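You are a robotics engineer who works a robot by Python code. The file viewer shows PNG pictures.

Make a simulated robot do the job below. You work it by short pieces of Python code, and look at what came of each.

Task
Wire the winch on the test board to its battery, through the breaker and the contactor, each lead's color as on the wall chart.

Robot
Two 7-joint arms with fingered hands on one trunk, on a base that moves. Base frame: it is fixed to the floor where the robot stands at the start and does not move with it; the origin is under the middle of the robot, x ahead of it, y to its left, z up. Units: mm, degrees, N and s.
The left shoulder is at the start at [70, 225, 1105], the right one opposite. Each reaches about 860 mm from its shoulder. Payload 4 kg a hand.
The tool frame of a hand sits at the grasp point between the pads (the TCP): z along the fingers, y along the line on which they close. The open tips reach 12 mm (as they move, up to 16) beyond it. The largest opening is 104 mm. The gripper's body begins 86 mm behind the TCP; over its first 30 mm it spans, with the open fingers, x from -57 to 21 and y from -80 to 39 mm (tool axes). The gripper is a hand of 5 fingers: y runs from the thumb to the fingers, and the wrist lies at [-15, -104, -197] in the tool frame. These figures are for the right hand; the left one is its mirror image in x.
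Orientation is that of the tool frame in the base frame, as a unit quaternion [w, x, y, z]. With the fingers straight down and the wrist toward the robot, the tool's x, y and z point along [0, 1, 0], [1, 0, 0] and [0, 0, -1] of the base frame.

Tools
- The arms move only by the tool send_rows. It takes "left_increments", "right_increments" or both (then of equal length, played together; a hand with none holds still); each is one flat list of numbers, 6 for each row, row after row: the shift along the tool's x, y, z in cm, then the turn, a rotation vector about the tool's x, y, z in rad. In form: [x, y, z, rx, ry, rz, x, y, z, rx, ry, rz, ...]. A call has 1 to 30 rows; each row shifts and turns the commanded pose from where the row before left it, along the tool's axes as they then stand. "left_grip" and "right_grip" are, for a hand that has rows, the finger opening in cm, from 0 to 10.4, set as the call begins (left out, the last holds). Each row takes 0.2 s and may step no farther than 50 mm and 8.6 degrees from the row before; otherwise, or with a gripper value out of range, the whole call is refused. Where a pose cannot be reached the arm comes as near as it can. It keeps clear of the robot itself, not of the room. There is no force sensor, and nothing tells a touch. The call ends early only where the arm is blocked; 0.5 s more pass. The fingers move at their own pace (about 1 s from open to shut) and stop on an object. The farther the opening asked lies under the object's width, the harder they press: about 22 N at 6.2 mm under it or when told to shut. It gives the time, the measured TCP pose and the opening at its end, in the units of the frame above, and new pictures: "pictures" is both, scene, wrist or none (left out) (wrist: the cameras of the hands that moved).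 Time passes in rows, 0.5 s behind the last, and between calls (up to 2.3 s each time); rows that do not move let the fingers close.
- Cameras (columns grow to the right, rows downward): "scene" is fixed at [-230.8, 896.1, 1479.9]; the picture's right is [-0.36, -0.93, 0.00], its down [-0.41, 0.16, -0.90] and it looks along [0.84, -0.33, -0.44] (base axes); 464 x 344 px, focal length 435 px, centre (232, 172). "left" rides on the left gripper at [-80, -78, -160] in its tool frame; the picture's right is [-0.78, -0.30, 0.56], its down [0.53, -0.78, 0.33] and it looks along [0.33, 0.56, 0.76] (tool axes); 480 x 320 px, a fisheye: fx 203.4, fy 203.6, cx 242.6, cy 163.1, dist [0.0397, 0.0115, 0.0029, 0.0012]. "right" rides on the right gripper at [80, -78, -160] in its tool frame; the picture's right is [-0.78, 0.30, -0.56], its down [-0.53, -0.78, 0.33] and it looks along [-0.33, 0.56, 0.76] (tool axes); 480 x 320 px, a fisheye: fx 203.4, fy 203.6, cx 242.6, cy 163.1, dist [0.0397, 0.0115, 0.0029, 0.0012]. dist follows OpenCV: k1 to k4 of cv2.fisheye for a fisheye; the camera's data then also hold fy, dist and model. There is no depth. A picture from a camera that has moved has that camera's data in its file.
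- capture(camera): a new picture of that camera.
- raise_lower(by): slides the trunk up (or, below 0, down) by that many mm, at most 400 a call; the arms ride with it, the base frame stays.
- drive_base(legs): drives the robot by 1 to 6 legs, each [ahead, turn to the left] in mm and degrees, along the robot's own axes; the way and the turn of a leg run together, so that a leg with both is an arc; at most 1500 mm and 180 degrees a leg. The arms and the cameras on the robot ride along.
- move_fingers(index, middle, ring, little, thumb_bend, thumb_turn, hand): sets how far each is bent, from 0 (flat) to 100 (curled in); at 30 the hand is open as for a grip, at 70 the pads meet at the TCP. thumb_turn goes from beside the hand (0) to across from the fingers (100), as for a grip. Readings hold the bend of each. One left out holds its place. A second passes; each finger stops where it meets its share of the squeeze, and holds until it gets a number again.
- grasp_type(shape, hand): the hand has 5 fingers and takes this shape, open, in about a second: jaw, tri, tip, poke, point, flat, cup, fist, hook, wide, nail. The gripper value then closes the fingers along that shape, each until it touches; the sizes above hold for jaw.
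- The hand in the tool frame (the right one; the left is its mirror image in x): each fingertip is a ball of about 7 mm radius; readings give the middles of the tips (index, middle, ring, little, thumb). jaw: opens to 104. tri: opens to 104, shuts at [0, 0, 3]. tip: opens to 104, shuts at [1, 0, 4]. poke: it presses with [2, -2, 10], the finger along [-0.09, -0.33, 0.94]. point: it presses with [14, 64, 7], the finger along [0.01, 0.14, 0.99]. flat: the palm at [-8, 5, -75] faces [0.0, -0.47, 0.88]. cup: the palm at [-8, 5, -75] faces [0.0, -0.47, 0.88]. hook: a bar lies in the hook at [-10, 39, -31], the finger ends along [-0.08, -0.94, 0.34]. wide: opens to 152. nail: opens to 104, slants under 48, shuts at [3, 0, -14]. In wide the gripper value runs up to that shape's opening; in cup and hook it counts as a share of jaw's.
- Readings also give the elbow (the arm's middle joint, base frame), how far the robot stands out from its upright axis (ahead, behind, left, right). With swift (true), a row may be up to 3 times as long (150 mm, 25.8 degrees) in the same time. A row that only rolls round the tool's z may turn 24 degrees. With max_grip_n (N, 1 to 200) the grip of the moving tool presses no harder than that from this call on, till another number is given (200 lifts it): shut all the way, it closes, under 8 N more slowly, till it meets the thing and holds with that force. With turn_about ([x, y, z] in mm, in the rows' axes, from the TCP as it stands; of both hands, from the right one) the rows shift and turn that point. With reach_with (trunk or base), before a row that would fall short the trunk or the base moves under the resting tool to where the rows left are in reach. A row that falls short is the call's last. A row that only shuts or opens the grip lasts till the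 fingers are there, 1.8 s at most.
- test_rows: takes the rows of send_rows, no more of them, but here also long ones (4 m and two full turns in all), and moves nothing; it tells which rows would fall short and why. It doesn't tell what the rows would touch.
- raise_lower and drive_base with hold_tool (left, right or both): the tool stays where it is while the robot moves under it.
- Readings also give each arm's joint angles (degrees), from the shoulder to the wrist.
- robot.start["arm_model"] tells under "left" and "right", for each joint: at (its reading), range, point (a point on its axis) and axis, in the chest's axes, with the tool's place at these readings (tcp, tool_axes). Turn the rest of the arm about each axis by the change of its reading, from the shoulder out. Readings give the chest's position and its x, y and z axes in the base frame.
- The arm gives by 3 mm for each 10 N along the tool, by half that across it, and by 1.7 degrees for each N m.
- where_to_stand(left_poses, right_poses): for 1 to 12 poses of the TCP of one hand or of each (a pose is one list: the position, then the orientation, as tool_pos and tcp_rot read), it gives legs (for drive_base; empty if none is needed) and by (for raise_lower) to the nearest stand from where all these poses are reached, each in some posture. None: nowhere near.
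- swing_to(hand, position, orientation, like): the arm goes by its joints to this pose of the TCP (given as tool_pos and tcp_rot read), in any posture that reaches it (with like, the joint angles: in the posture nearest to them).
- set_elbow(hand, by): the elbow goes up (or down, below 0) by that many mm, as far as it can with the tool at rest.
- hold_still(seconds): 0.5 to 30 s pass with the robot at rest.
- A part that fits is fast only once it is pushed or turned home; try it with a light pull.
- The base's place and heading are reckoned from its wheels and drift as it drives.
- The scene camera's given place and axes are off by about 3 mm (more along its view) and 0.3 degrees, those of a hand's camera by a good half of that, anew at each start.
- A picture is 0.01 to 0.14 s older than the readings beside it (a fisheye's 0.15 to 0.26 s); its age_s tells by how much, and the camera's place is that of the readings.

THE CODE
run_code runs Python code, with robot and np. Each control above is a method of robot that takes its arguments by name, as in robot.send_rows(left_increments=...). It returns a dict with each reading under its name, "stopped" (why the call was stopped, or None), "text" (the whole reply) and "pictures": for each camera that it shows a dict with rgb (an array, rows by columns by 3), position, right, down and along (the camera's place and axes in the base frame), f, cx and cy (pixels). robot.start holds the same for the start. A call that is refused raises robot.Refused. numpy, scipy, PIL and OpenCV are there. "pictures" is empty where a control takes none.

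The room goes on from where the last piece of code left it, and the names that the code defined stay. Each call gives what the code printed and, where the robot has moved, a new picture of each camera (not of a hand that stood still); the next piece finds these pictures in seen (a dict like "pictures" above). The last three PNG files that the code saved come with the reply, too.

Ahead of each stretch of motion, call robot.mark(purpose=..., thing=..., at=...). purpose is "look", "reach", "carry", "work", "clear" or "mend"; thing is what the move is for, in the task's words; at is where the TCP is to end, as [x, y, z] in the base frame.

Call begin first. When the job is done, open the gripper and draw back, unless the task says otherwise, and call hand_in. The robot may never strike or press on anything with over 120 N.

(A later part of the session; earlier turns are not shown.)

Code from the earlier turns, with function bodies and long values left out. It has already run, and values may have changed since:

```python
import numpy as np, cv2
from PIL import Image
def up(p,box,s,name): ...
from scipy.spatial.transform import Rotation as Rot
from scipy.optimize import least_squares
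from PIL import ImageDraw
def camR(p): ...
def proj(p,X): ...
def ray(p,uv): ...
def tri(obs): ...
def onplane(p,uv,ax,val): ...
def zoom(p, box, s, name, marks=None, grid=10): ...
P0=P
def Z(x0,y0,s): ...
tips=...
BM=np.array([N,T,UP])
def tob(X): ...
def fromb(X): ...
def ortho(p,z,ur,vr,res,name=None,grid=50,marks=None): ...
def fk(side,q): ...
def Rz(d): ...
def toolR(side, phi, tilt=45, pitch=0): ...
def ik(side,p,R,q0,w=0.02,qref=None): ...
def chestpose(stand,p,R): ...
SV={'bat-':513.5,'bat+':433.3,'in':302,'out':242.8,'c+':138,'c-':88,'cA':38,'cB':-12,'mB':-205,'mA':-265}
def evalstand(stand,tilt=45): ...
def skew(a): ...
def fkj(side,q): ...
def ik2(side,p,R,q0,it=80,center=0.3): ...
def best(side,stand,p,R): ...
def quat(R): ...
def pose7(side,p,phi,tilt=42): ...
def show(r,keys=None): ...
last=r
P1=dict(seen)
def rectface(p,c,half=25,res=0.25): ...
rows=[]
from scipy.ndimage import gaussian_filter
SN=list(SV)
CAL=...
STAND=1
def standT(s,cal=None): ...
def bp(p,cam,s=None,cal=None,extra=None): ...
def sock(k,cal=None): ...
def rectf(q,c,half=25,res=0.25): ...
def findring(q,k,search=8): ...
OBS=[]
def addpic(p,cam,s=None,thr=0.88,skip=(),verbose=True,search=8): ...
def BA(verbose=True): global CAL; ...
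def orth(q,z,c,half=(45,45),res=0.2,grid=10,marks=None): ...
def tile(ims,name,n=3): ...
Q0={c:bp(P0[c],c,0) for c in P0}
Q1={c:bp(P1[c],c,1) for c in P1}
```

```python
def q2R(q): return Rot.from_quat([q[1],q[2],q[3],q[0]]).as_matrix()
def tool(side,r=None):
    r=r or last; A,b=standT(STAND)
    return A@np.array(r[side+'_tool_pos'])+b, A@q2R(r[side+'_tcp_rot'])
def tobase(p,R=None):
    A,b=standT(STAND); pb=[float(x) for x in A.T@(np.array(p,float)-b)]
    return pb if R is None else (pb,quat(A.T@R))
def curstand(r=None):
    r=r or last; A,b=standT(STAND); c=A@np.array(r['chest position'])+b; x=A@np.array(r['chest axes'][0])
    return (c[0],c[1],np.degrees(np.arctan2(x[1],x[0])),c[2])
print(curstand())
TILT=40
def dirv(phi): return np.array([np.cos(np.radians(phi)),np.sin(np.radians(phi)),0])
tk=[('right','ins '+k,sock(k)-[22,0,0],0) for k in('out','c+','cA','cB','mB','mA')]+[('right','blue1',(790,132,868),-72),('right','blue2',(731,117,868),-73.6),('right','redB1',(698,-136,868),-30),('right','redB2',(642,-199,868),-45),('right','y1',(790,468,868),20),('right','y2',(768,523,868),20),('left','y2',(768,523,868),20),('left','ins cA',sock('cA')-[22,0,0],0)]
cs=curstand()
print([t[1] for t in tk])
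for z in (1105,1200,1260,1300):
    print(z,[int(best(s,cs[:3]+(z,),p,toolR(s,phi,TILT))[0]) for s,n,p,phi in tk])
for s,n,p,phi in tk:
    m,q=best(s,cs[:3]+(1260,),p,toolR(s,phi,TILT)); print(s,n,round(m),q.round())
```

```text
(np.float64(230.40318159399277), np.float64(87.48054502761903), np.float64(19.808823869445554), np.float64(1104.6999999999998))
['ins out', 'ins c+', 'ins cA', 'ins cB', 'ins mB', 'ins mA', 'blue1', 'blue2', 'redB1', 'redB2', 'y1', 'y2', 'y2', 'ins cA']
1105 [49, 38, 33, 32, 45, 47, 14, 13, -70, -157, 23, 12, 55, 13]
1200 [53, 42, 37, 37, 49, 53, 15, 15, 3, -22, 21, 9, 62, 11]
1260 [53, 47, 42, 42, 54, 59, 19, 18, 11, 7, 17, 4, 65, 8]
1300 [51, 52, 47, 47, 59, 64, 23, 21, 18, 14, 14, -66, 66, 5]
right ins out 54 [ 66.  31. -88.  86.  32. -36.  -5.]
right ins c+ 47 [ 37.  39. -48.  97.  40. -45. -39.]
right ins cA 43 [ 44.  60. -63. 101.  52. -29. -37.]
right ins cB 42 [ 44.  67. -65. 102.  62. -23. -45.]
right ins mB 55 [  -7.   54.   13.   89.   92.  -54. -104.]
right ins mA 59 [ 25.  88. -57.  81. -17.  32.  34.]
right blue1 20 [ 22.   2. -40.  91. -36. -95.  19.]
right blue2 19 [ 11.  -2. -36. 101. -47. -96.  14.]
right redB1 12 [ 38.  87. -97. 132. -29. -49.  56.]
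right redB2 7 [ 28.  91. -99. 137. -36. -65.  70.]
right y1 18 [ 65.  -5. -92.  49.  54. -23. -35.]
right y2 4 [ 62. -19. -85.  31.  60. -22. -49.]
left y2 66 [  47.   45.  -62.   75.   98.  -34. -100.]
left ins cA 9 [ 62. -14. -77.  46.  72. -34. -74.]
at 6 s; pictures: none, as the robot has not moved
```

```python
def armpts(side,q,stand):
    e,R,pts,J=fkj(side,q); Q=Rz(stand[2]); o=np.array([stand[0],stand[1],stand[3]])
    cam=e+R@np.array([80 if side=='right' else -80,-78,-160])
    return Q@e+o,Q@pts[3]+o,Q@pts[5]+o,Q@cam+o
S1=cs[:3]+(1245,)
pR=np.array([731,117,868+110.]); RR_=toolR('right',-73.6,TILT)
qR,e,m=ik2('right',*chestpose(S1,pR,RR_),[11,5,-36,101,-47,-96,14]); print(qR.round(),e,m)
q0=np.array(last['right_joint angles'])
for t in np.linspace(0,1,9): print([a.round().tolist() for a in armpts('right',q0+(qR-q0)*t,S1)])
pL=np.array([730,515,960.]); RL_=toolR('left',20,TILT)
for sd in ([30,45,-40,85,98,-44,-100],[47,45,-62,75,98,-34,-100]):
    qL,e,m=ik2('left',*chestpose(S1,pL,RL_),sd,center=0.02); print(qL.round(),e,m,[a.round().tolist() for a in armpts('left',qL,S1)])
qL,e,m=ik2('left',*chestpose(S1,pL,RL_),[30,45,-40,85,98,-44,-100],center=0.02)
q0=np.array(last['left_joint angles'])
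for t in np.linspace(0,1,9): print([a.round().tolist() for a in armpts('left',q0+(qL-q0)*t,S1)])
```

```text
[  16.  -14.  -29.  112.  -56. -104.   -8.] 2.1621038674213895e-13 9.115796796554166
[[617.0, 300.0, 1307.0], [642.0, -24.0, 1420.0], [523.0, 251.0, 1504.0], [516.0, 349.0, 1467.0]]
[[518.0, 395.0, 1280.0], [668.0, 1.0, 1353.0], [539.0, 262.0, 1460.0], [505.0, 362.0, 1472.0]]
[[432.0, 439.0, 1337.0], [678.0, 19.0, 1281.0], [552.0, 268.0, 1417.0], [533.0, 351.0, 1479.0]]
[[427.0, 434.0, 1437.0], [673.0, 32.0, 1207.0], [564.0, 268.0, 1377.0], [592.0, 331.0, 1456.0]]
[[521.0, 394.0, 1509.0], [651.0, 39.0, 1135.0], [576.0, 264.0, 1336.0], [652.0, 311.0, 1391.0]]
[[670.0, 332.0, 1485.0], [615.0, 40.0, 1070.0], [588.0, 254.0, 1292.0], [685.0, 295.0, 1294.0]]
[[792.0, 259.0, 1353.0], [565.0, 36.0, 1014.0], [597.0, 241.0, 1245.0], [680.0, 281.0, 1195.0]]
[[819.0, 184.0, 1158.0], [506.0, 28.0, 971.0], [601.0, 222.0, 1194.0], [649.0, 269.0, 1112.0]]
[[731.0, 117.0, 978.0], [438.0, 17.0, 943.0], [598.0, 198.0, 1139.0], [610.0, 252.0, 1049.0]]
[ 41.  52. -43.  95.  83. -48. -81.] 1.4790355192058402e-13 48.683796033045525 [[730.0, 515.0, 960.0], [279.0, 611.0, 1094.0], [586.0, 574.0, 1121.0], [549.0, 532.0, 1031.0]]
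[ 53.  57. -62.  95.  91. -39. -80.] 1.1786623391961567e-13 48.683903375585004 [[730.0, 515.0, 960.0], [281.0, 629.0, 1137.0], [586.0, 574.0, 1121.0], [549.0, 532.0, 1031.0]]
[[380.0, 617.0, 1298.0], [11.0, 562.0, 1338.0], [277.0, 596.0, 1496.0], [334.0, 515.0, 1458.0]]
[[424.0, 636.0, 1269.0], [43.0, 593.0, 1317.0], [315.0, 627.0, 1464.0], [355.0, 538.0, 1422.0]]
[[471.0, 649.0, 1233.0], [77.0, 617.0, 1292.0], [356.0, 650.0, 1425.0], [378.0, 558.0, 1378.0]]
[[518.0, 653.0, 1191.0], [113.0, 635.0, 1264.0], [399.0, 664.0, 1380.0], [404.0, 573.0, 1328.0]]
[[566.0, 648.0, 1146.0], [149.0, 645.0, 1232.0], [442.0, 668.0, 1331.0], [432.0, 582.0, 1272.0]]
[[612.0, 632.0, 1098.0], [184.0, 648.0, 1198.0], [484.0, 661.0, 1279.0], [461.0, 583.0, 1212.0]]
[[655.0, 604.0, 1050.0], [218.0, 643.0, 1163.0], [522.0, 643.0, 1225.0], [491.0, 575.0, 1151.0]]
[[695.0, 565.0, 1003.0], [250.0, 630.0, 1128.0], [557.0, 613.0, 1172.0], [521.0, 558.0, 1090.0]]
[[730.0, 515.0, 960.0], [279.0, 611.0, 1094.0], [586.0, 574.0, 1121.0], [549.0, 532.0, 1031.0]]
at 6 s; pictures: none, as the robot has not moved
```

```python
def scan(side,stand,p,R,q0,n=8,step=8):
    pc,Rc=chestpose(stand,p,R); q,e,m=ik2(side,pc,Rc,q0,center=0.0); out=[]
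    for sg in (-1,1):
        qq=q.copy(); prev=None; res=[]
        for i in range(n):
            J=fkj(side,qq)[3]; nv=np.linalg.svd(J)[2][-1]
            if prev is None: nv=nv*sg*np.sign(nv[2])
            elif nv@prev<0: nv=-nv
            prev=nv; qq,e,m=ik2(side,pc,Rc,qq+nv*step,it=12,center=0.0)
            if e>1: break
            res.append((qq.copy(),m))
        out+=(res[::-1]+[(q,0)] if sg<0 else res)
    for qq,m in out: print(qq.round(),round(m),'elbow',armpts(side,qq,stand)[1].round())
for z in (1245,1300):
    print(z); scan('right',cs[:3]+(z,),np.array([731,117,868.]),RR_,[11,5,-36,101,-47,-96,14],n=6,step=10)
print('hover'); scan('right',cs[:3]+(1280,),np.array([731,117,968.]),RR_,[11,5,-36,101,-47,-96,14],n=6,step=10)
```

```text
1245
[  35.   17.  -66.  102.  -15. -114.   41.] 1 elbow [ 577. -109.  985.]
[  31.   15.  -61.  102.  -20. -113.   36.] 2 elbow [ 558. -104.  971.]
[  27.   12.  -56.  102.  -26. -111.   31.] 4 elbow [537. -98. 958.]
[  23.    9.  -51.  102.  -31. -109.   26.] 6 elbow [516. -90. 947.]
[  19.    6.  -46.  102.  -36. -106.   22.] 9 elbow [493. -80. 938.]
[  16.    3.  -42.  102.  -41. -103.   18.] 12 elbow [470. -67. 931.]
[ 12.  -1. -37. 102. -46. -99.  14.] 0 elbow [447. -53. 926.]
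[  9.  -6. -33. 102. -50. -95.  10.] 17 elbow [423. -36. 925.]
[  7. -10. -29. 102. -55. -90.   6.] 13 elbow [400. -18. 926.]
[  4. -15. -24. 102. -59. -85.   3.] 8 elbow [379.   2. 931.]
[  2. -20. -20. 102. -63. -80.   0.] 3 elbow [358.  23. 939.]
[  1. -23. -18. 102. -65. -77.  -1.] 0 elbow [349.  34. 944.]
1300
[  32.   16.  -69.   95.  -15. -107.   46.] 8 elbow [ 566. -111. 1032.]
[  28.   15.  -63.   95.  -21. -106.   42.] 9 elbow [ 546. -108. 1019.]
[  24.   12.  -58.   95.  -26. -104.   37.] 11 elbow [ 526. -103. 1007.]
[  20.   10.  -53.   95.  -31. -102.   33.] 13 elbow [504. -96. 997.]
[ 17.   7. -48.  95. -36. -99.  29.] 16 elbow [482. -87. 988.]
[ 13.   3. -43.  95. -41. -96.  25.] 19 elbow [459. -76. 982.]
[ 10.  -0. -38.  95. -46. -92.  21.] 0 elbow [437. -62. 978.]
[  7.  -5. -33.  95. -50. -88.  17.] 18 elbow [414. -46. 977.]
[  5.  -9. -28.  95. -55. -84.  14.] 14 elbow [392. -29. 978.]
[  2. -14. -24.  95. -59. -79.  11.] 9 elbow [372. -10. 982.]
[  0. -19. -19.  95. -63. -74.   8.] 4 elbow [353.  11. 989.]
[ -1. -23. -15.  95. -67. -70.   6.] 0 elbow [339.  29. 998.]
hover
[  24.    4.  -45.  109.  -36. -114.   14.] 1 elbow [513. -63. 983.]
[  20.    1.  -41.  109.  -41. -111.    9.] 4 elbow [490. -49. 975.]
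[  17.   -3.  -37.  109.  -46. -107.    5.] 0 elbow [467. -34. 970.]
[  14.   -8.  -33.  109.  -51. -103.    1.] 12 elbow [443. -17. 968.]
[ 11. -12. -29. 109. -56. -98.  -2.] 11 elbow [419.   1. 969.]
[  8. -17. -25. 109. -60. -93.  -6.] 6 elbow [395.  21. 974.]
[  6. -23. -22. 109. -64. -88.  -9.] 0 elbow [373.  42. 982.]
[  6. -23. -22. 109. -64. -87.  -9.] 0 elbow [372.  43. 982.]
[  6. -23. -21. 109. -64. -87.  -9.] 0 elbow [372.  43. 982.]
at 6 s; pictures: none, as the robot has not moved
```

```python
def mark(purpose,thing,p): robot.mark(purpose=purpose,thing=thing,at=tobase(p))
pR=np.array([731,117,868+85.])
mark('reach','blue lead plug',pR)
last=robot.raise_lower(by=195)
S1=curstand(); print(S1)
qR,e,m=ik2('right',*chestpose(S1,pR,RR_),[13,0,-38,100,-47,-100,12],center=0); print(qR.round(),e,m)
pb,qb=tobase(pR,RR_)
last=robot.swing_to(hand='right',position=pb,orientation=qb,like=[float(x) for x in qR]); show(last)
pL=np.array([735,512,965.])
qL,e,m=ik2('left',*chestpose(S1,pL,RL_),[30,45,-40,85,88,-48,-80],center=0); print(qL.round(),e,m)
mark('reach','yellow lead plug',pL)
pb,qb=tobase(pL,RL_)
last=robot.swing_to(hand='left',position=pb,orientation=qb,like=[float(x) for x in qL]); show(last)
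print(tool('right')[0],tool('left')[0],last['right_elbow'],last['left_elbow'])
```

```text
(np.float64(230.94081352040743), np.float64(87.44969196132644), np.float64(19.808823869445554), np.float64(1299.1999999999998))
[  14.   -2.  -37.  106.  -46. -103.   10.] 2.2933729189803415e-13 12.147401927281493
stopped None
t 15.2
left_tool_pos [88.7, 719.6, 1352.8]
left_tcp_rot [0.0, 0.383, 0.924, 0.0]
left_opening 97.4
left_joint angles [58.4, 117.5, -19.7, 115.7, 114.8, -82.7, 14.2]
right_tool_pos [619.4, 414.5, 952.8]
right_tcp_rot [0.311, 0.384, 0.858, -0.141]
right_opening 97.7
right_joint angles [19.3, 4.2, -43.6, 106.0, -38.1, -108.1, 15.9]
robot x, y, heading [174.6, 176.7, 45.0]
chest position [179.3, 175.3, 1299.6]
[ 35.  47. -40.  91.  81. -46. -86.] 3.5416508127273856e-13 53.28953386625663
stopped None
t 18.2
left_tool_pos [456.2, 774.7, 963.9]
left_tcp_rot [-0.132, 0.868, 0.361, 0.315]
left_opening 97.4
left_joint angles [36.4, 47.4, -42.1, 90.4, 81.5, -45.5, -86.0]
right_tool_pos [620.0, 414.7, 953.5]
right_tcp_rot [0.312, 0.384, 0.858, -0.14]
right_opening 97.7
right_joint angles [19.2, 4.2, -43.6, 105.9, -38.1, -108.0, 15.9]
robot x, y, heading [174.6, 176.7, 45.0]
chest position [178.1, 176.6, 1300.3]
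[731.35317209 117.19261373 953.5       ] [735.63504213 512.68231725 963.9       ] [481.1, 144.8, 993.8] [9.0, 655.6, 1121.0]
at 18 s; pictures: scene, right, left
```

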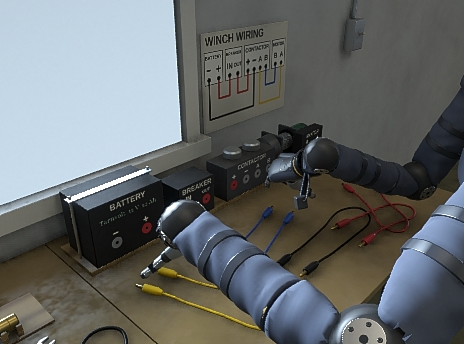

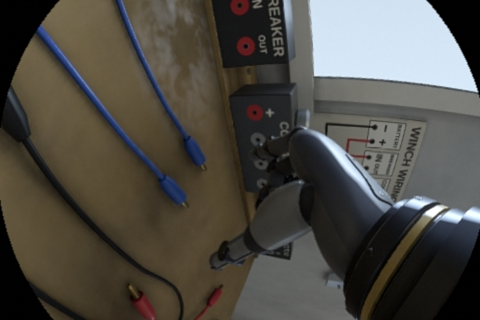

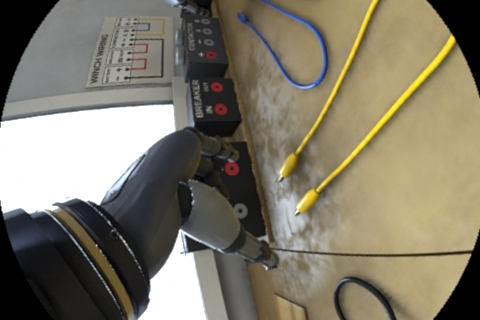

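```python
P2=dict(seen)
addpic(P2['right'],'right',thr=0.93); addpic(P2['left'],'left',thr=0.93); BA()
DIM={'r':8.,'Lc':32.,'Lt':12.,'r2':4.5,'Lp':20.,'rp':3.3,'rc':2.7}
def axis(phi,pit): 
    a,b=np.radians([phi,pit]); return np.array([np.cos(a)*np.cos(b),np.sin(a)*np.cos(b),np.sin(b)])
def rays(q,U,V):
    if q.get('model')=='fisheye':
        a=(U-q['cx'])/q['f']; b=(V-q['cy'])/q['fy']; td=np.hypot(a,b); k=q['dist']; th=td.copy()
        for i in range(6): th=th-(th*(1+k[0]*th**2+k[1]*th**4+k[2]*th**6+k[3]*th**8)-td)/(1+3*k[0]*th**2+5*k[1]*th**4+7*k[2]*th**6+9*k[3]*th**8)
        s=np.sin(th)/np.maximum(td,1e-9); d=np.stack([a*s,b*s,np.cos(th)],-1)
    else:
        d=np.stack([(U-q['cx'])/q['f'],(V-q['cy'])/q['f'],np.ones_like(U)],-1); d/=np.linalg.norm(d,axis=-1,keepdims=True)
    return d@camR(q)
def circ(c,a,r,n=28):
    e1=np.cross(a,[0,0,1.]); e1/=np.linalg.norm(e1); e2=np.cross(e1,a); t=np.linspace(0,2*np.pi,n,endpoint=False)
    return c+r*(np.outer(np.cos(t),e1)+np.outer(np.sin(t),e2))
from scipy.spatial import ConvexHull
def hull(q,pts):
    uv=proj(q,pts); h=ConvexHull(uv); return uv[h.vertices],h.equations
def parts(F,a,D=None):
    # F: centre of the body's front face; a: unit axis toward the pin
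    D=D or DIM
    body=np.vstack([circ(F,a,D['r']),circ(F-a*D['Lc'],a,D['r']),circ(F-a*(D['Lc']+D['Lt']),a,D['r2'])])
    pin=np.vstack([circ(F,a,D['rp']),circ(F+a*(D['Lp']-3),a,D['rp']),circ(F+a*D['Lp'],a,1.5)])
    cord=np.vstack([circ(F-a*(D['Lc']+D['Lt']-1),a,D['rc']),circ(F-a*(D['Lc']+D['Lt']+14),a,D['rc'])])
    return body,pin,cord
def overlay(q,F,a,s=None,pad=8,extra=None,size=440,draw=True,balls=None):
    ps=parts(F,a); uv=proj(q,np.vstack(ps)); c=(uv.min(0)+uv.max(0))/2; h=int((uv.max(0)-uv.min(0)).max()/2+pad)
    x0,y0=int(c[0])-h,int(c[1])-h; s=size/(2*h)
    im=Image.fromarray(q['rgb']).crop((x0,y0,x0+2*h,y0+2*h))
    A=np.array(im).astype(float); A=np.clip(255*(A/255)**0.75,0,255).astype(np.uint8)
    im=Image.fromarray(A).resize((size,size),Image.BICUBIC); d=ImageDraw.Draw(im)
    f=lambda w:[((u-x0+.5)*s,(v-y0+.5)*s) for u,v in w]
    if draw:
        for pp in ps[:2]:
            w=f(hull(q,pp)[0]); d.line(w+w[:1],fill=(0,255,0))
        if extra is not None:
            for X,Y in f(np.atleast_2d(proj(q,extra))): d.line([X-4,Y,X+4,Y],fill='cyan'); d.line([X,Y-4,X,Y+4],fill='cyan')
        if balls is not None:
            for b in balls:
                n=b-q['position']; n/=np.linalg.norm(n); w=f(proj(q,circ(b,n,7))); d.line(w+w[:1],fill=(255,0,255))
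    d.text((2,2),f"{q['cam']} x0={x0} y0={y0} s={s:.2f}",fill='yellow')
    return np.array(im)
def chroma(rgb,col):
    x=rgb.astype(float); R,G,B=x[...,0],x[...,1],x[...,2]; S=R+G+B+25
    return {'blue':(B-R)/S,'red':(R-G)/S,'yellow':((R+G)/2-B)/S,'black':-np.log(S)/3}[col]
def edgeobs(q,F,a,col,occ=None,w=2.5,D=None):
    body,pin,cord=parts(F,a,D); poly,_=hull(q,body); C=chroma(q['rgb'],col).astype(np.float32)
    seg=np.roll(poly,-1,0)-poly; ln=np.linalg.norm(seg,axis=1); cum=np.r_[0,np.cumsum(ln)]
    ss=np.arange(0,cum[-1],0.7); i=np.searchsorted(cum,ss,side='right')-1
    p=poly[i]+seg[i]*((ss-cum[i])/ln[i])[:,None]; n=np.c_[seg[i,1],-seg[i,0]]/ln[i,None]
    ok=np.ones(len(p),bool)
    for pp in [pin,cord]+(occ or []):
        eq=hull(q,pp)[1]; ok&=((p@eq[:,:2].T+eq[:,2]).max(1)>1.0)
    t=np.arange(-w,w+.01,0.1); X=(p[:,None]+t[None,:,None]*n[:,None]).astype(np.float32)
    pr=cv2.remap(C,X[...,0],X[...,1],cv2.INTER_CUBIC)
    hi=pr[:,:8].mean(1); lo=pr[:,-8:].mean(1); con=hi-lo
    al=np.clip((pr-lo[:,None])/np.maximum(con,1e-3)[:,None],0,1); off=al.mean(1)*2*w-w
    ok&=con>0.45*np.percentile(con[ok],80) if ok.any() else ok
    return (p+off[:,None]*n)[ok]
def fitplug(qs,x0,col,prior,occ=None,dims=(),it=5,wts=None):
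    # x = F(3), phi, pitch ; prior sigmas about x0
    x0=np.array(x0,float); x=np.r_[x0,[DIM[k] for k in dims],np.zeros(len(qs))]; nd=len(dims)
    for k in range(it):
        D=dict(DIM,**dict(zip(dims,x[5:5+nd])))
        E=[edgeobs(q,x[:3],axis(*x[3:5]),col,occ,w=(2.0 if q['cam']=='scene' else 3.2),D=D) for q in qs]
        def f(y,split=False):
            D=dict(DIM,**dict(zip(dims,y[5:5+nd]))); body=parts(y[:3],axis(*y[3:5]),D)[0]; r=[]
            for j,(q,e) in enumerate(zip(qs,E)):
                eq=hull(q,body)[1]; r.append(((e@eq[:,:2].T+eq[:,2]).max(1)-y[5+nd+j])/0.4*(wts[j] if wts else 1))
            if split: return r
            return np.concatenate(r+[(y[:5]-x0)/np.array(prior),y[5+nd:]/0.3])
        R=least_squares(f,x,loss='soft_l1',diff_step=None,x_scale=1.0); x=R.x
    print('fit',x.round(2),'n',[len(e) for e in E],'rms',[round(float(np.sqrt(np.mean(r**2))*.4),2) for r in f(x,True)])
    return x[:5]
Q0={c:bp(P0[c],c,0) for c in P0}; Q1={c:bp(P1[c],c,1) for c in P1}; Q2={c:bp(P2[c],c,1) for c in P2}
qs=[Q0['scene'],Q0['right'],Q0['left'],Q2['right']]
b2=fitplug(qs,[737.5,95.5,867,-73.6,0],'blue',[5,5,5,8,5],dims=('r','Lc','Lt'))
b1=fitplug(qs,[796,111,867,-72,0],'blue',[5,5,5,8,5],dims=('r','Lc','Lt'))
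tile([overlay(q,x[:3],axis(*x[3:]),size=330) for x in(b2,b1) for q in qs],'a.png',4)
```

```text
right out(1.0,1.5;1.00) c+(0.0,1.5;0.99)
left bat+(-3.7,-0.4;0.93) in(-3.9,-0.2;0.99) out(-4.4,-0.3;0.99) c+(-5.4,-0.2;0.98) c-(-6.0,-0.1;0.97) cA(-6.4,-0.3;0.97) cB(-7.3,-0.2;0.98)
{'scene': [-0.46, 0.25, 1.76, 0.22, -0.03, -0.25], 'left': [0.51, 0.07, -2.21, 0.14, -0.11, 0.12], 'right': [-2.02, 1.78, -2.55, -0.03, 0.17, -0.14]}
{0: [2.14, -2.64, -0.08], 1: [-0.38, -3.03, -0.47]}
[ 512.8  432.7  302.6  242.9  137.9   88.    38.1  -11.9 -206.  -265.7] 914.79
rms px [0.03, 0.03, 0.04, 0.06, 0.11, 0.05, 0.04]
fit [ 7.3782e+02  9.5760e+01  8.6786e+02 -7.4490e+01 -5.4000e-01  8.6100e+00
  3.0450e+01  1.3210e+01 -3.0000e-02  9.0000e-02  2.0000e-02  2.0000e-02] n [36, 50, 43, 103] rms [0.09, 0.1, 0.11, 0.11]
fit [ 7.9598e+02  1.1226e+02  8.6756e+02 -7.2330e+01 -2.5300e+00  8.4400e+00
  3.0650e+01  1.2890e+01  5.0000e-02  1.2000e-01  7.0000e-02  4.0000e-02] n [34, 47, 40, 93] rms [0.06, 0.1, 0.14, 0.11]
at 18 s; pictures: a.png
```

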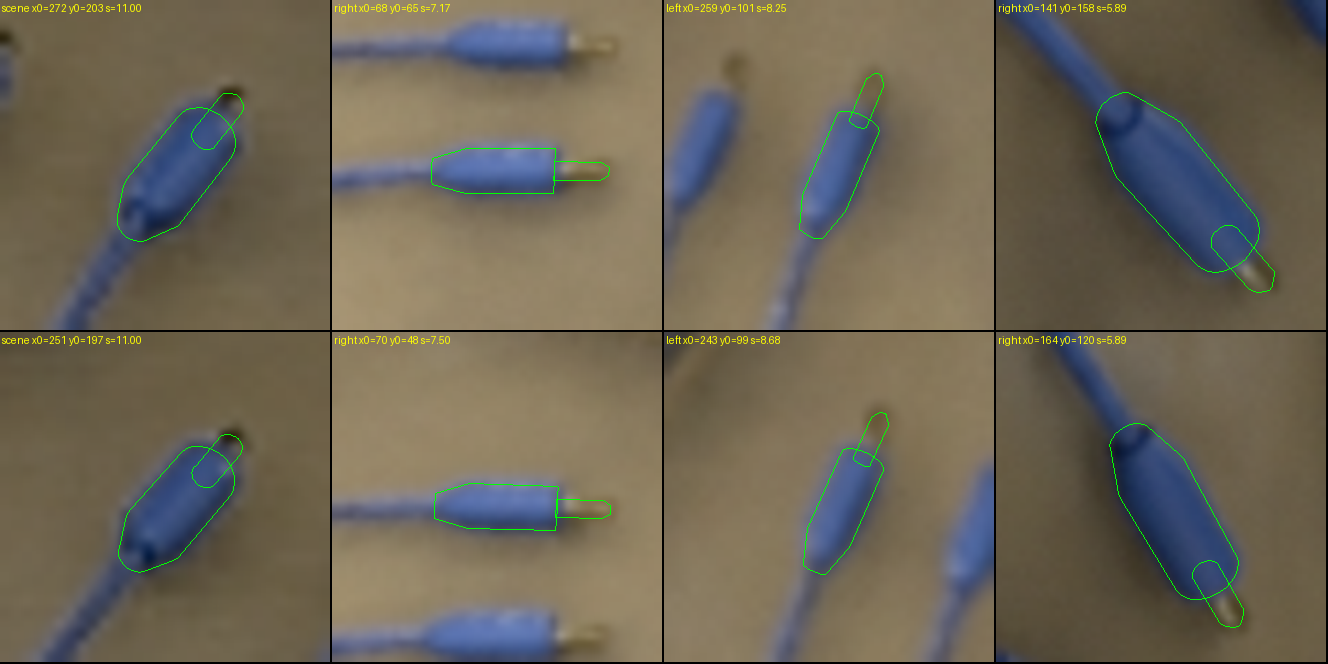

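```python
np.set_printoptions(suppress=True,linewidth=160)
DIM.update(r=8.5,Lc=31.,Lt=13.)
from scipy.interpolate import CubicSpline, PchipInterpolator
from scipy.spatial.transform import Slerp
def path(p0,R0,wps,vmax=40.,wmax=7.5,nmin=2,blend=0.35):
    # rounded polyline through waypoints (p,R); returns poses, one for each row, eased at both ends
    ps=[np.array(p0,float)]+[np.array(w[0],float) for w in wps]; Rs=[R0]+[w[1] for w in wps]
    rv=[Rot.from_matrix(R@R0.T).as_rotvec() for R in Rs]
    K=np.c_[np.array(ps)/vmax,np.degrees(np.array(rv))/wmax]
    pts=[K[0]]
    for i in range(1,len(K)-1):
        l=blend*min(np.linalg.norm(K[i]-K[i-1]),np.linalg.norm(K[i+1]-K[i]))
        a=K[i]+(K[i-1]-K[i])/np.linalg.norm(K[i]-K[i-1])*l; b=K[i]+(K[i+1]-K[i])/np.linalg.norm(K[i+1]-K[i])*l
        for t in np.linspace(0,1,12): pts.append((1-t)**2*a+2*t*(1-t)*K[i]+t*t*b)
    pts.append(K[-1]); pts=np.array(pts); d=np.diff(pts,axis=0)
    s=np.r_[0,np.cumsum(np.maximum(np.linalg.norm(d[:,:3],axis=1),np.linalg.norm(d[:,3:],axis=1))+1e-9)]
    n=max(nmin,int(np.ceil(s[-1])))
    while True:
        i=np.arange(n); v=np.minimum(1,np.minimum((i+1)/2.5,(n-i)/3.))
        if v.sum()>=s[-1]: break
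        n+=1
    ss=np.cumsum(v)/v.sum()*s[-1]
    X=np.array([np.interp(ss,s,pts[:,j]) for j in range(6)]).T
    return [(x[:3]*vmax,Rot.from_rotvec(np.radians(x[3:]*wmax)).as_matrix()@R0) for x in X]
def torows(p,R,poses):
    out=[]
    for pp,RR in poses:
        out+=list(R.T@(pp-p)/10)+list(Rot.from_matrix(R.T@RR).as_rotvec()); p,R=pp,RR
    return [float(x) for x in out]
CMD={}
def move(side,wps,grip=None,test=False,pics='both',hold=0,start=None,**kw):
    global last
    pk={k:kw.pop(k) for k in('vmax','wmax','nmin','blend') if k in kw}
    p,R=start or tool(side); poses=path(p,R,wps,**pk); poses+=[poses[-1]]*hold
    rows=torows(p,R,poses); a={side+'_increments':rows}
    if test: 
        r=robot.test_rows(**a); print(len(poses),'rows;',r['text']); return r
    if grip is not None: a[side+'_grip']=grip
    last=robot.send_rows(pictures=pics,**a,**kw); report(side,wps[-1]); return last
def report(side,w=None):
    p,R=tool(side); A,b=standT(STAND)
    print(side,'t',last['t'],'stop',last['stopped'],'p',p.round(1),'open',last[side+'_opening'],'q',np.round(last[side+'_joint angles']),'elbow',(A@np.array(last[side+'_elbow'])+b).round(),'chest z',last['chest position'][2])
    if w is not None: print(' err',(p-w[0]).round(2),np.degrees(Rot.from_matrix(R@w[1].T).as_rotvec()).round(2))
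    ft=np.array(last[side+'_fingertips']); print(' tips tool',ft[0],ft[4],'board',(p+R@ft[0]).round(1),(p+R@ft[4]).round(1))
def tipsb(side,r=None):
    r=r or last; p,R=tool(side,r); ft=np.array(r[side+'_fingertips']); return np.array([p+R@ft[0],p+R@ft[4]])
GD=21.
a=axis(b2[3],0); G=b2[:3]-GD*a; G[2]=868.4; RR_=toolR('right',b2[3],TILT)
w=[(G-RR_@np.array([0.5,0,5])+[0,0,24],RR_)]
move('right',w,test=True,vmax=20)
mark('reach','blue lead plug',G)
move('right',w,grip=3.4,vmax=20,nmin=5);
```

```text
5 rows; every row is in reach
right fingertips at the last pose, as now bent (base frame): [[660.0, 451.0, 895.0], [597.0, 431.0, 938.0], [599.0, 423.0, 954.0], [600.0, 419.0, 967.0], [570.0, 375.0, 894.0]]
right t 21.8 stop None p [731.4 118.9 896. ] open 35.9 q [  16.    4.  -44.   98.  -40. -102.   23.] elbow [477. -75. 988.] chest z 1300.3
 err [-0.03  0.2  -0.55] [-0.13  0.01 -0.41]
 tips tool [ 0.8 20.6  3.2] [  0.  -24.2   1.5] board [751.7 122.9 893. ] [708.3 111.7 894.9]
at 22 s; pictures: scene, right
```

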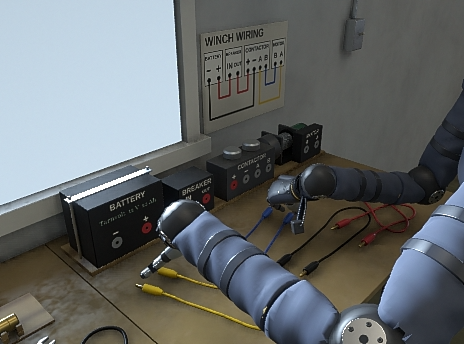

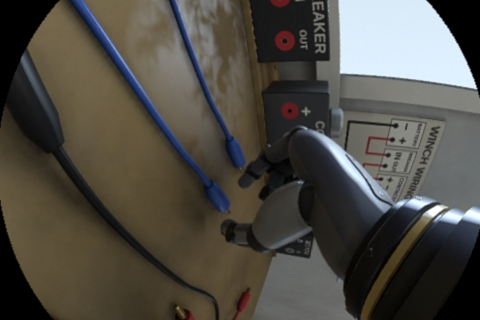

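```python
P3=dict(seen); addpic(P3['right'],'right',thr=0.93); 
q=bp(P3['right'],'right')
x=fitplug([q],np.r_[b2[:2],868.3,b2[3],0],'blue',[5,5,.3,5,.5])
print(last['right_fingertips'],last['right_bend'])
tile([overlay(q,x[:3],axis(*x[3:]),size=900,pad=35,balls=tipsb('right'),extra=[G])],'a.png',1)
```

```text
right out(-0.5,-0.4;0.99) c+(0.3,-0.7;0.99) mA(0.7,-1.8;0.98)
fit [738.53  95.95 868.23 -74.74  -0.32  -0.19] n [106] rms [0.14]
[[0.8, 20.6, 3.2], [-8.6, -5.3, -46.9], [-24.5, -7.5, -55.1], [-36.3, -8.5, -62.1], [0.0, -24.2, 1.5]] [60.0, 93.0, 95.0, 96.0, 55.0, 100.0]
at 22 s; pictures: a.png
```

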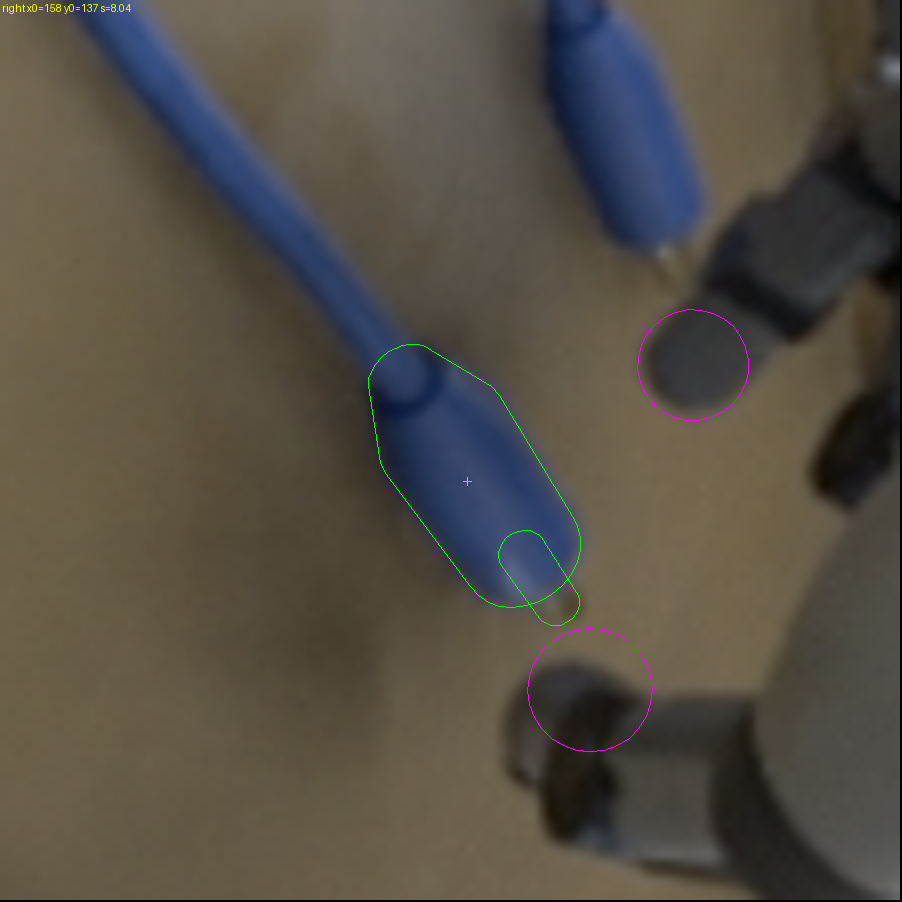

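```python
r=robot.capture(camera='right'); print(r.keys()); print(r['text'])
```

```text
dict_keys(['stopped', 'text', 'taken', 'pictures'])
taken
at 24 s; pictures: none, as the robot has not moved
```

```python
def cap(c): return robot.capture(camera=c)['pictures'][c]
q=bp(r['pictures']['right'],'right')
x=fitplug([q],np.r_[b2[:2],868.3,b2[3],0],'blue',[5,5,.3,5,.5])
print(r['pictures']['right']['position'],P3['right']['position'])
tile([overlay(q,x[:3],axis(*x[3:]),size=900,pad=35,balls=tipsb('right'),extra=[G])],'a.png',1)
```

```text
fit [738.23  96.4  868.23 -74.91  -0.27  -0.23] n [105] rms [0.14]
[451.9 490.4 967.2] [451.9 490.4 967.1]
at 24 s; pictures: a.png
```

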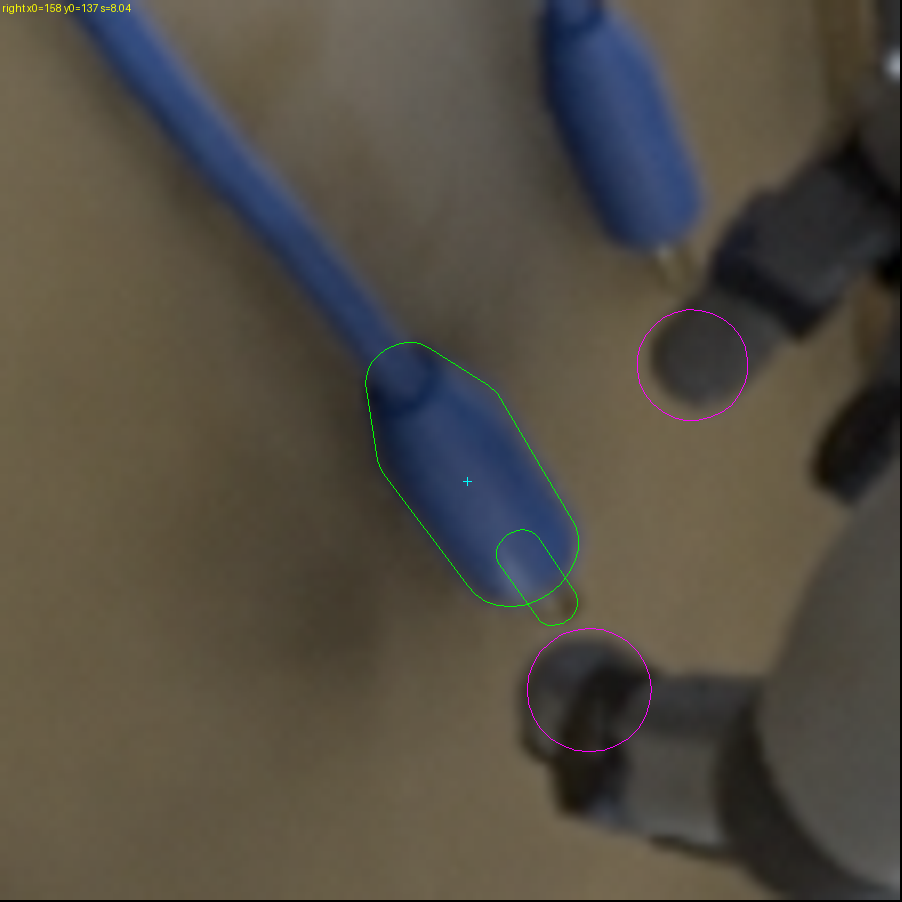

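```python
OBS.pop(); addpic(r['pictures']['right'],'right',thr=0.93)
PIN={'right':np.array([0.5,-0.8,3.0]),'left':np.array([-0.5,-0.3,3.0])}
a=axis(x[3],0); G=x[:3]-GD*a; G[2]=868.1; RR_=toolR('right',x[3],TILT)
w=[(G-RR_@PIN['right'],RR_)]
move('right',w,vmax=12,nmin=3,pics='none')
def grip(side,g,n=1,**kw):
    global last
    last=robot.send_rows(**{side+'_increments':[0.]*6*n,side+'_grip':g},**kw); report(side)
grip('right',0.0)
pr=cap('right'); q=bp(pr,'right')
tile([overlay(q,x[:3],axis(*x[3:]),size=900,pad=35,balls=tipsb('right'),extra=[G])],'a.png',1)
```

```text
right out(-0.4,-0.7;0.99) c+(0.3,-0.8;0.99) mA(0.7,-1.6;0.98)
right t 27.0 stop None p [733.5 120.6 871.2] open 34.5 q [ 15.   4. -45.  94. -39. -98.  27.] elbow [473. -76. 985.] chest z 1300.1
 err [0.4  2.22 0.48] [ 0.07 -0.24  0.11]
 tips tool [ 0.2 24.1  3.5] [ -1.2 -24.9   2.7] board [757.3 124.9 868.5] [710.2 111.5 869.8]
right t 27.8 stop None p [733.4 120.2 871.4] open 22.8 q [ 15.   4. -45.  94. -39. -99.  27.] elbow [473. -76. 985.] chest z 1300.1
 tips tool [-0.6 18.3  3.9] [ -1.2 -18.7   2.7] board [751.9 122.1 868.9] [716.1 112.7 870. ]
at 28 s; pictures: scene, right, a.png
```

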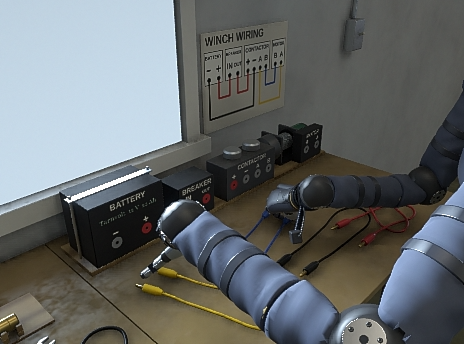

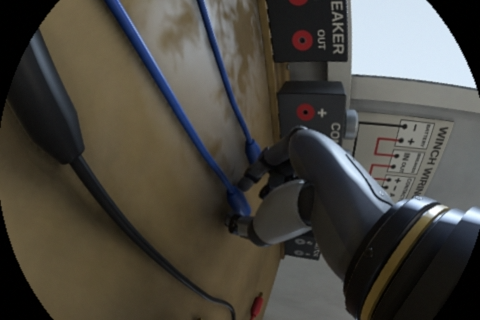

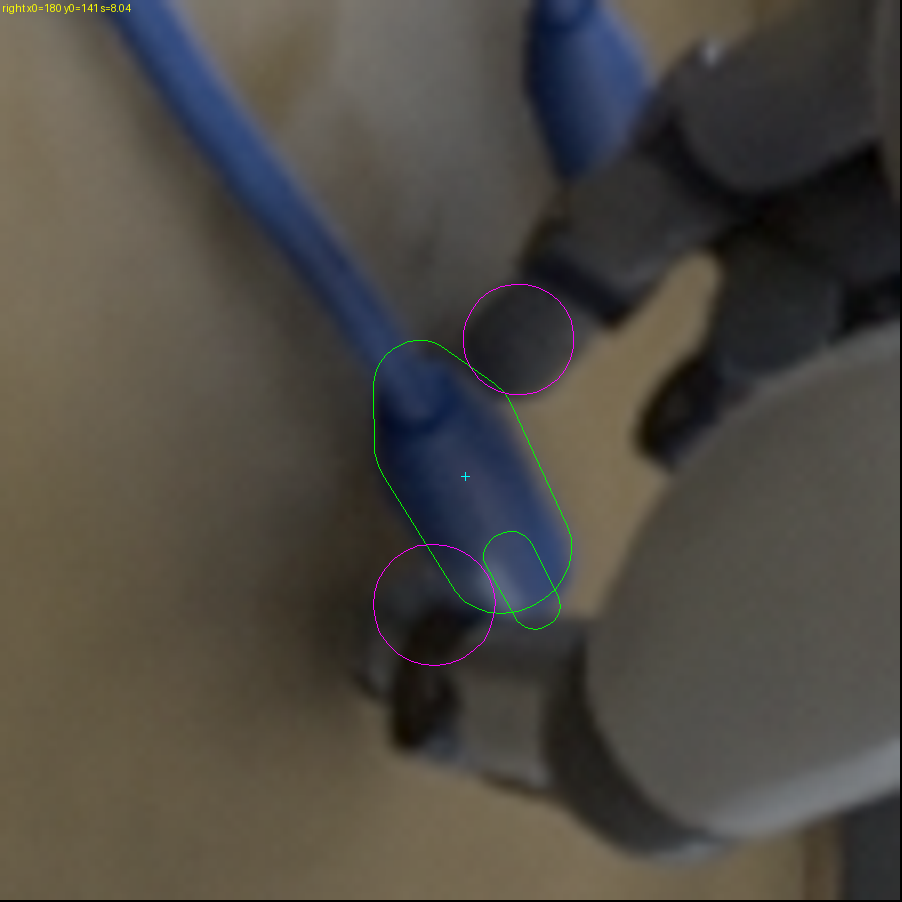

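```python
last=robot.hold_still(seconds=0.5); report('right'); print(last['right_bend'])
pr=cap('right'); q=bp(pr,'right'); ql=bp(cap('left'),'left'); qsn=bp(cap('scene'),'scene')
tile([overlay(k,x[:3],axis(*x[3:]),size=660,pad=25,balls=tipsb('right'),draw=d) for k in(q,qsn) for d in(True,False)],'a.png',2)
```

```text
right t 30.5 stop None p [733.8 120.6 872.7] open 11.6 q [ 15.   4. -45.  94. -39. -99.  27.] elbow [473. -76. 985.] chest z 1300.1
 tips tool [ 2.  11.5  4.8] [ -0.7 -12.4   2. ] board [745.4 122.1 867.8] [722.4 115.5 871.6]
[66.0, 100.0, 100.0, 100.0, 66.0, 100.0]
at 31 s; pictures: scene, right, a.png
```

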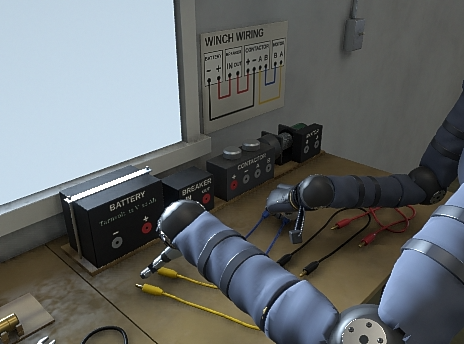

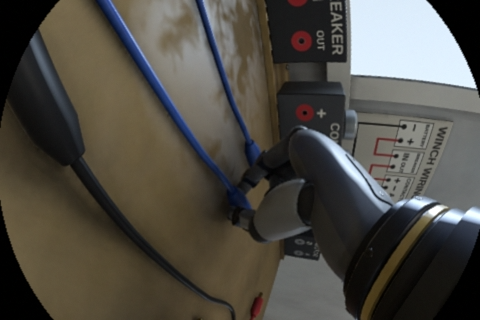

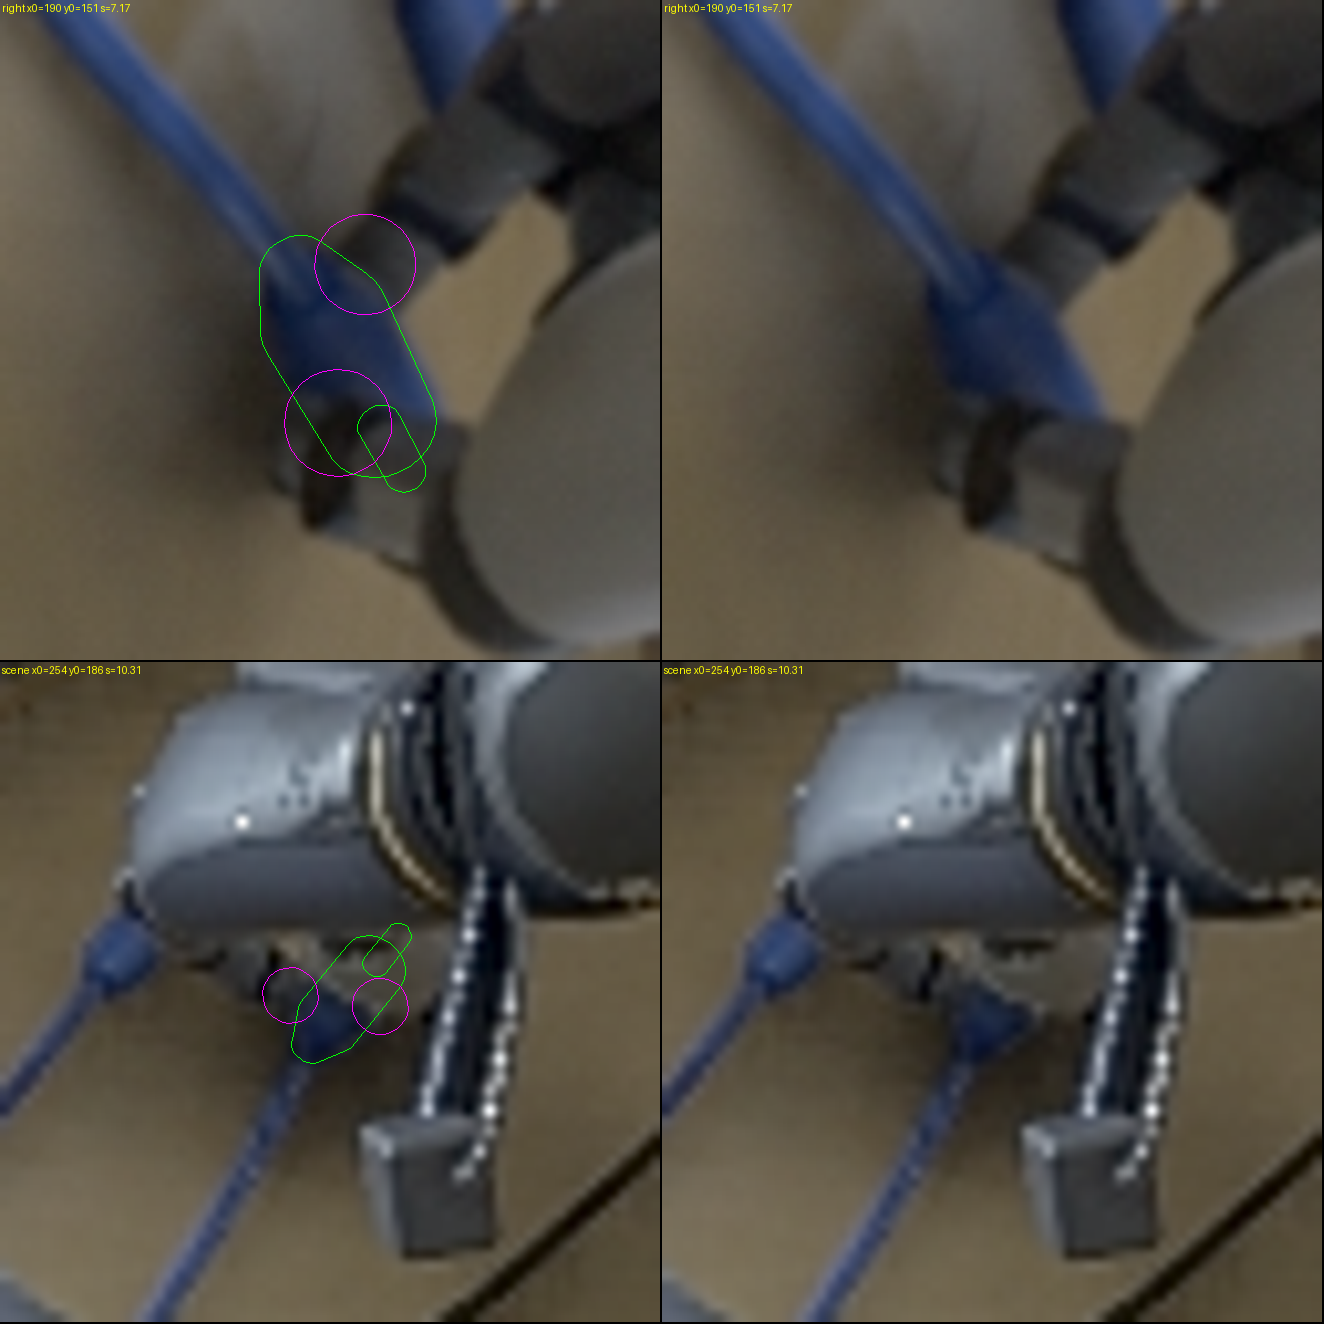

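```python
Pg=pr; rg_=last
mark('carry','blue lead plug',sock('mB')-[50,0,0])
p,R=tool('right')
move('right',[(p+np.array([0,0,30]),R)],vmax=12,nmin=4,pics='none')
last=robot.hold_still(seconds=0.5); report('right')
pr=cap('right'); q=bp(pr,'right'); ql=bp(cap('left'),'left'); qsn=bp(cap('scene'),'scene')
F=x[:3]+[0,0,30]
tile([overlay(k,F,axis(*x[3:]),size=660,pad=25,balls=tipsb('right'),draw=d) for k in(q,qsn) for d in(True,False)],'a.png',2)
```

```text
right t 32.3 stop None p [733.2 119.5 900.7] open 13.2 q [  16.    4.  -44.   99.  -39. -102.   23.] elbow [477. -73. 987.] chest z 1300.1
 err [-0.6  -1.04 -2.  ] [-0.07  0.03 -0.18]
 tips tool [ 1.  13.2  3.8] [  1.9 -12.4   3.4] board [746.4 121.4 897.2] [721.5 115.6 896.8]
right t 32.9 stop None p [733.2 119.6 900.5] open 11.9 q [  16.    4.  -44.   99.  -39. -102.   23.] elbow [477. -73. 987.] chest z 1300.1
 tips tool [ 1.  13.2  3.8] [  0.9 -12.5   2.8] board [746.3 121.4 897. ] [721.4 115.2 897.7]
at 33 s; pictures: scene, right, a.png
```

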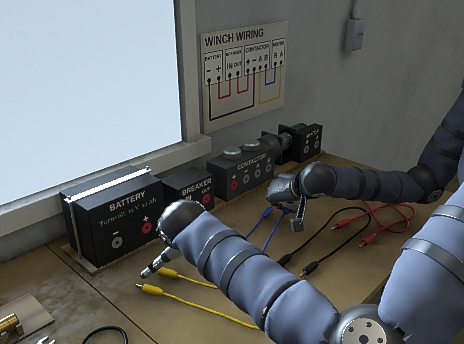

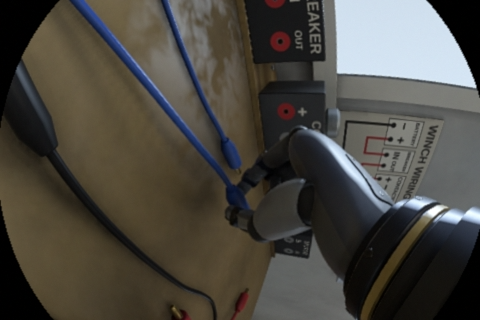

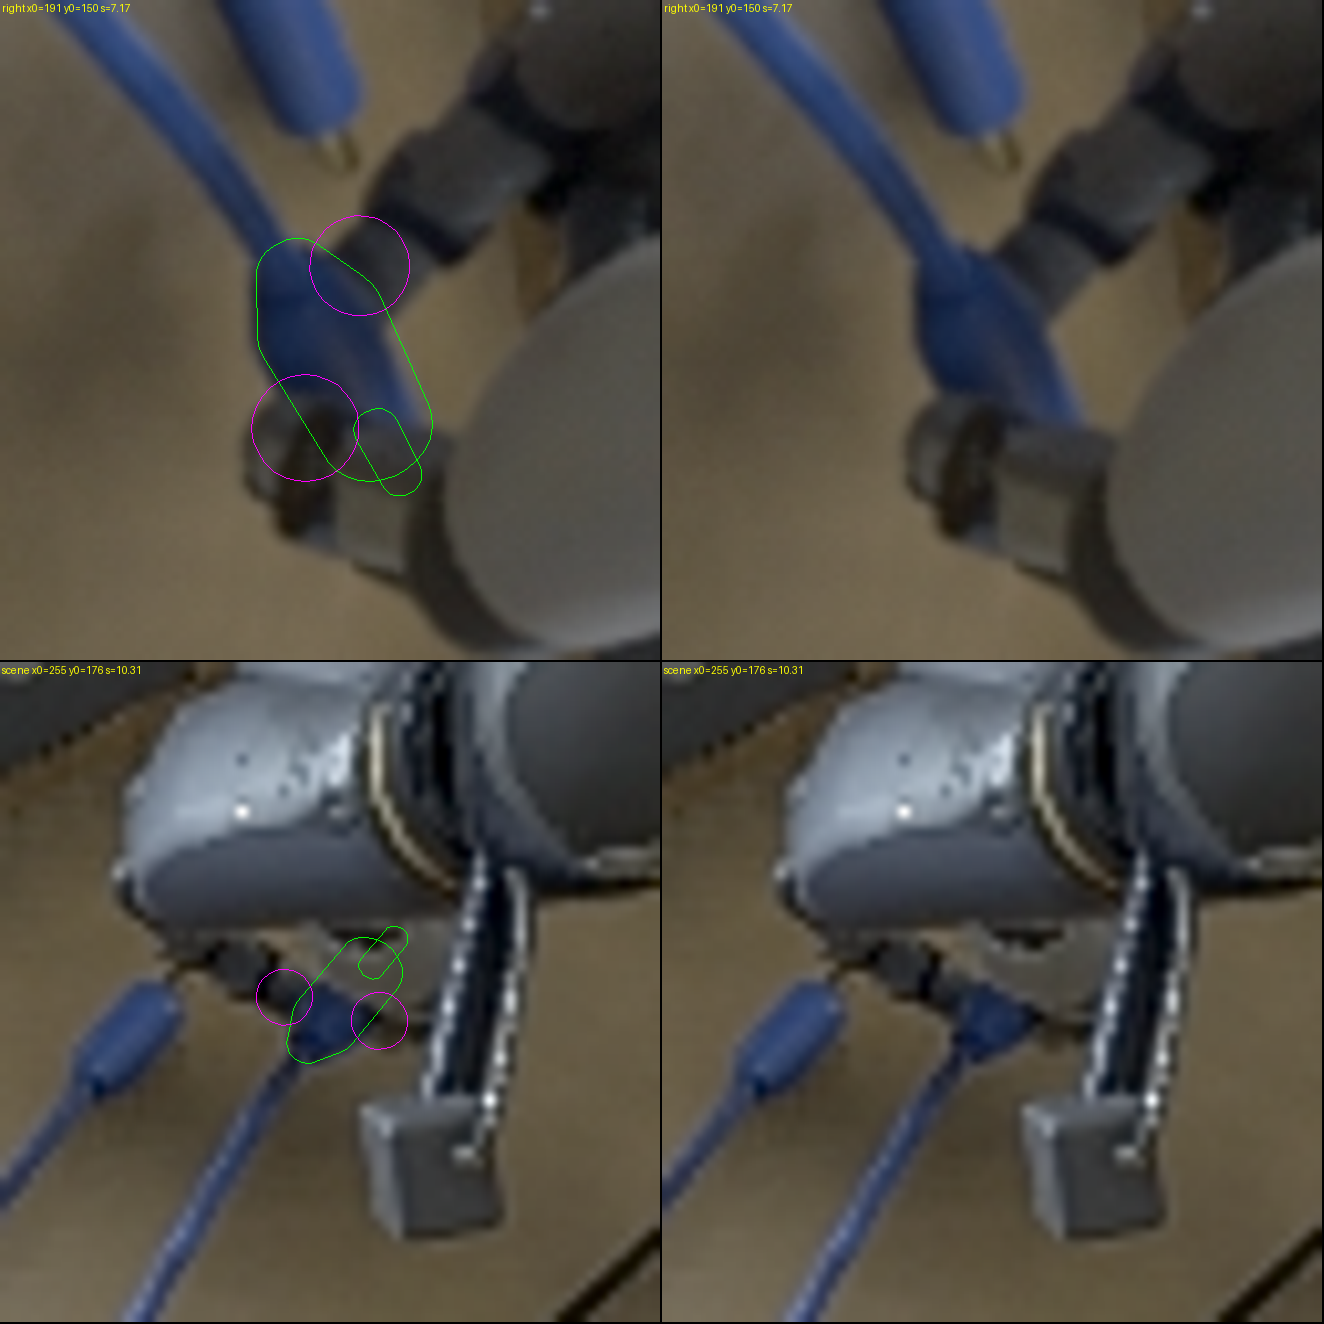

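```python
def prepose(side,k,gap,Ft=None,at=None):
    # tool pose that puts the pin's tip 'gap' mm before socket k, from the plug's place in the tool frame
    R=toolR(side,0,TILT)
    if at is None: at=R.T@np.array([1,0,0.]); Ft=PIN[side]+GD*at
    a=R@at; v=np.cross(a,[1,0,0]); s=np.linalg.norm(v)
    if s>1e-9: R=Rot.from_rotvec(v/s*np.arcsin(s)).as_matrix()@R
    return sock(k)-np.array([gap+DIM['Lp'],0,0])-R@Ft,R
pp,Rp=prepose('right','mB',20)
w=[(np.array([765,-40,945.]),toolR('right',-50,TILT)),(pp+[-35,15,8],toolR('right',-6,TILT)),(pp,Rp)]
r=move('right',w,test=True,vmax=35,wmax=7)
```

```text
14 rows; every row is in reach
right fingertips at the last pose, as now bent (base frame): [[848.0, 179.0, 913.0], [825.0, 152.0, 968.0], [833.0, 153.0, 984.0], [839.0, 155.0, 995.0], [860.0, 156.0, 915.0]]
at 35 s; pictures: scene
```

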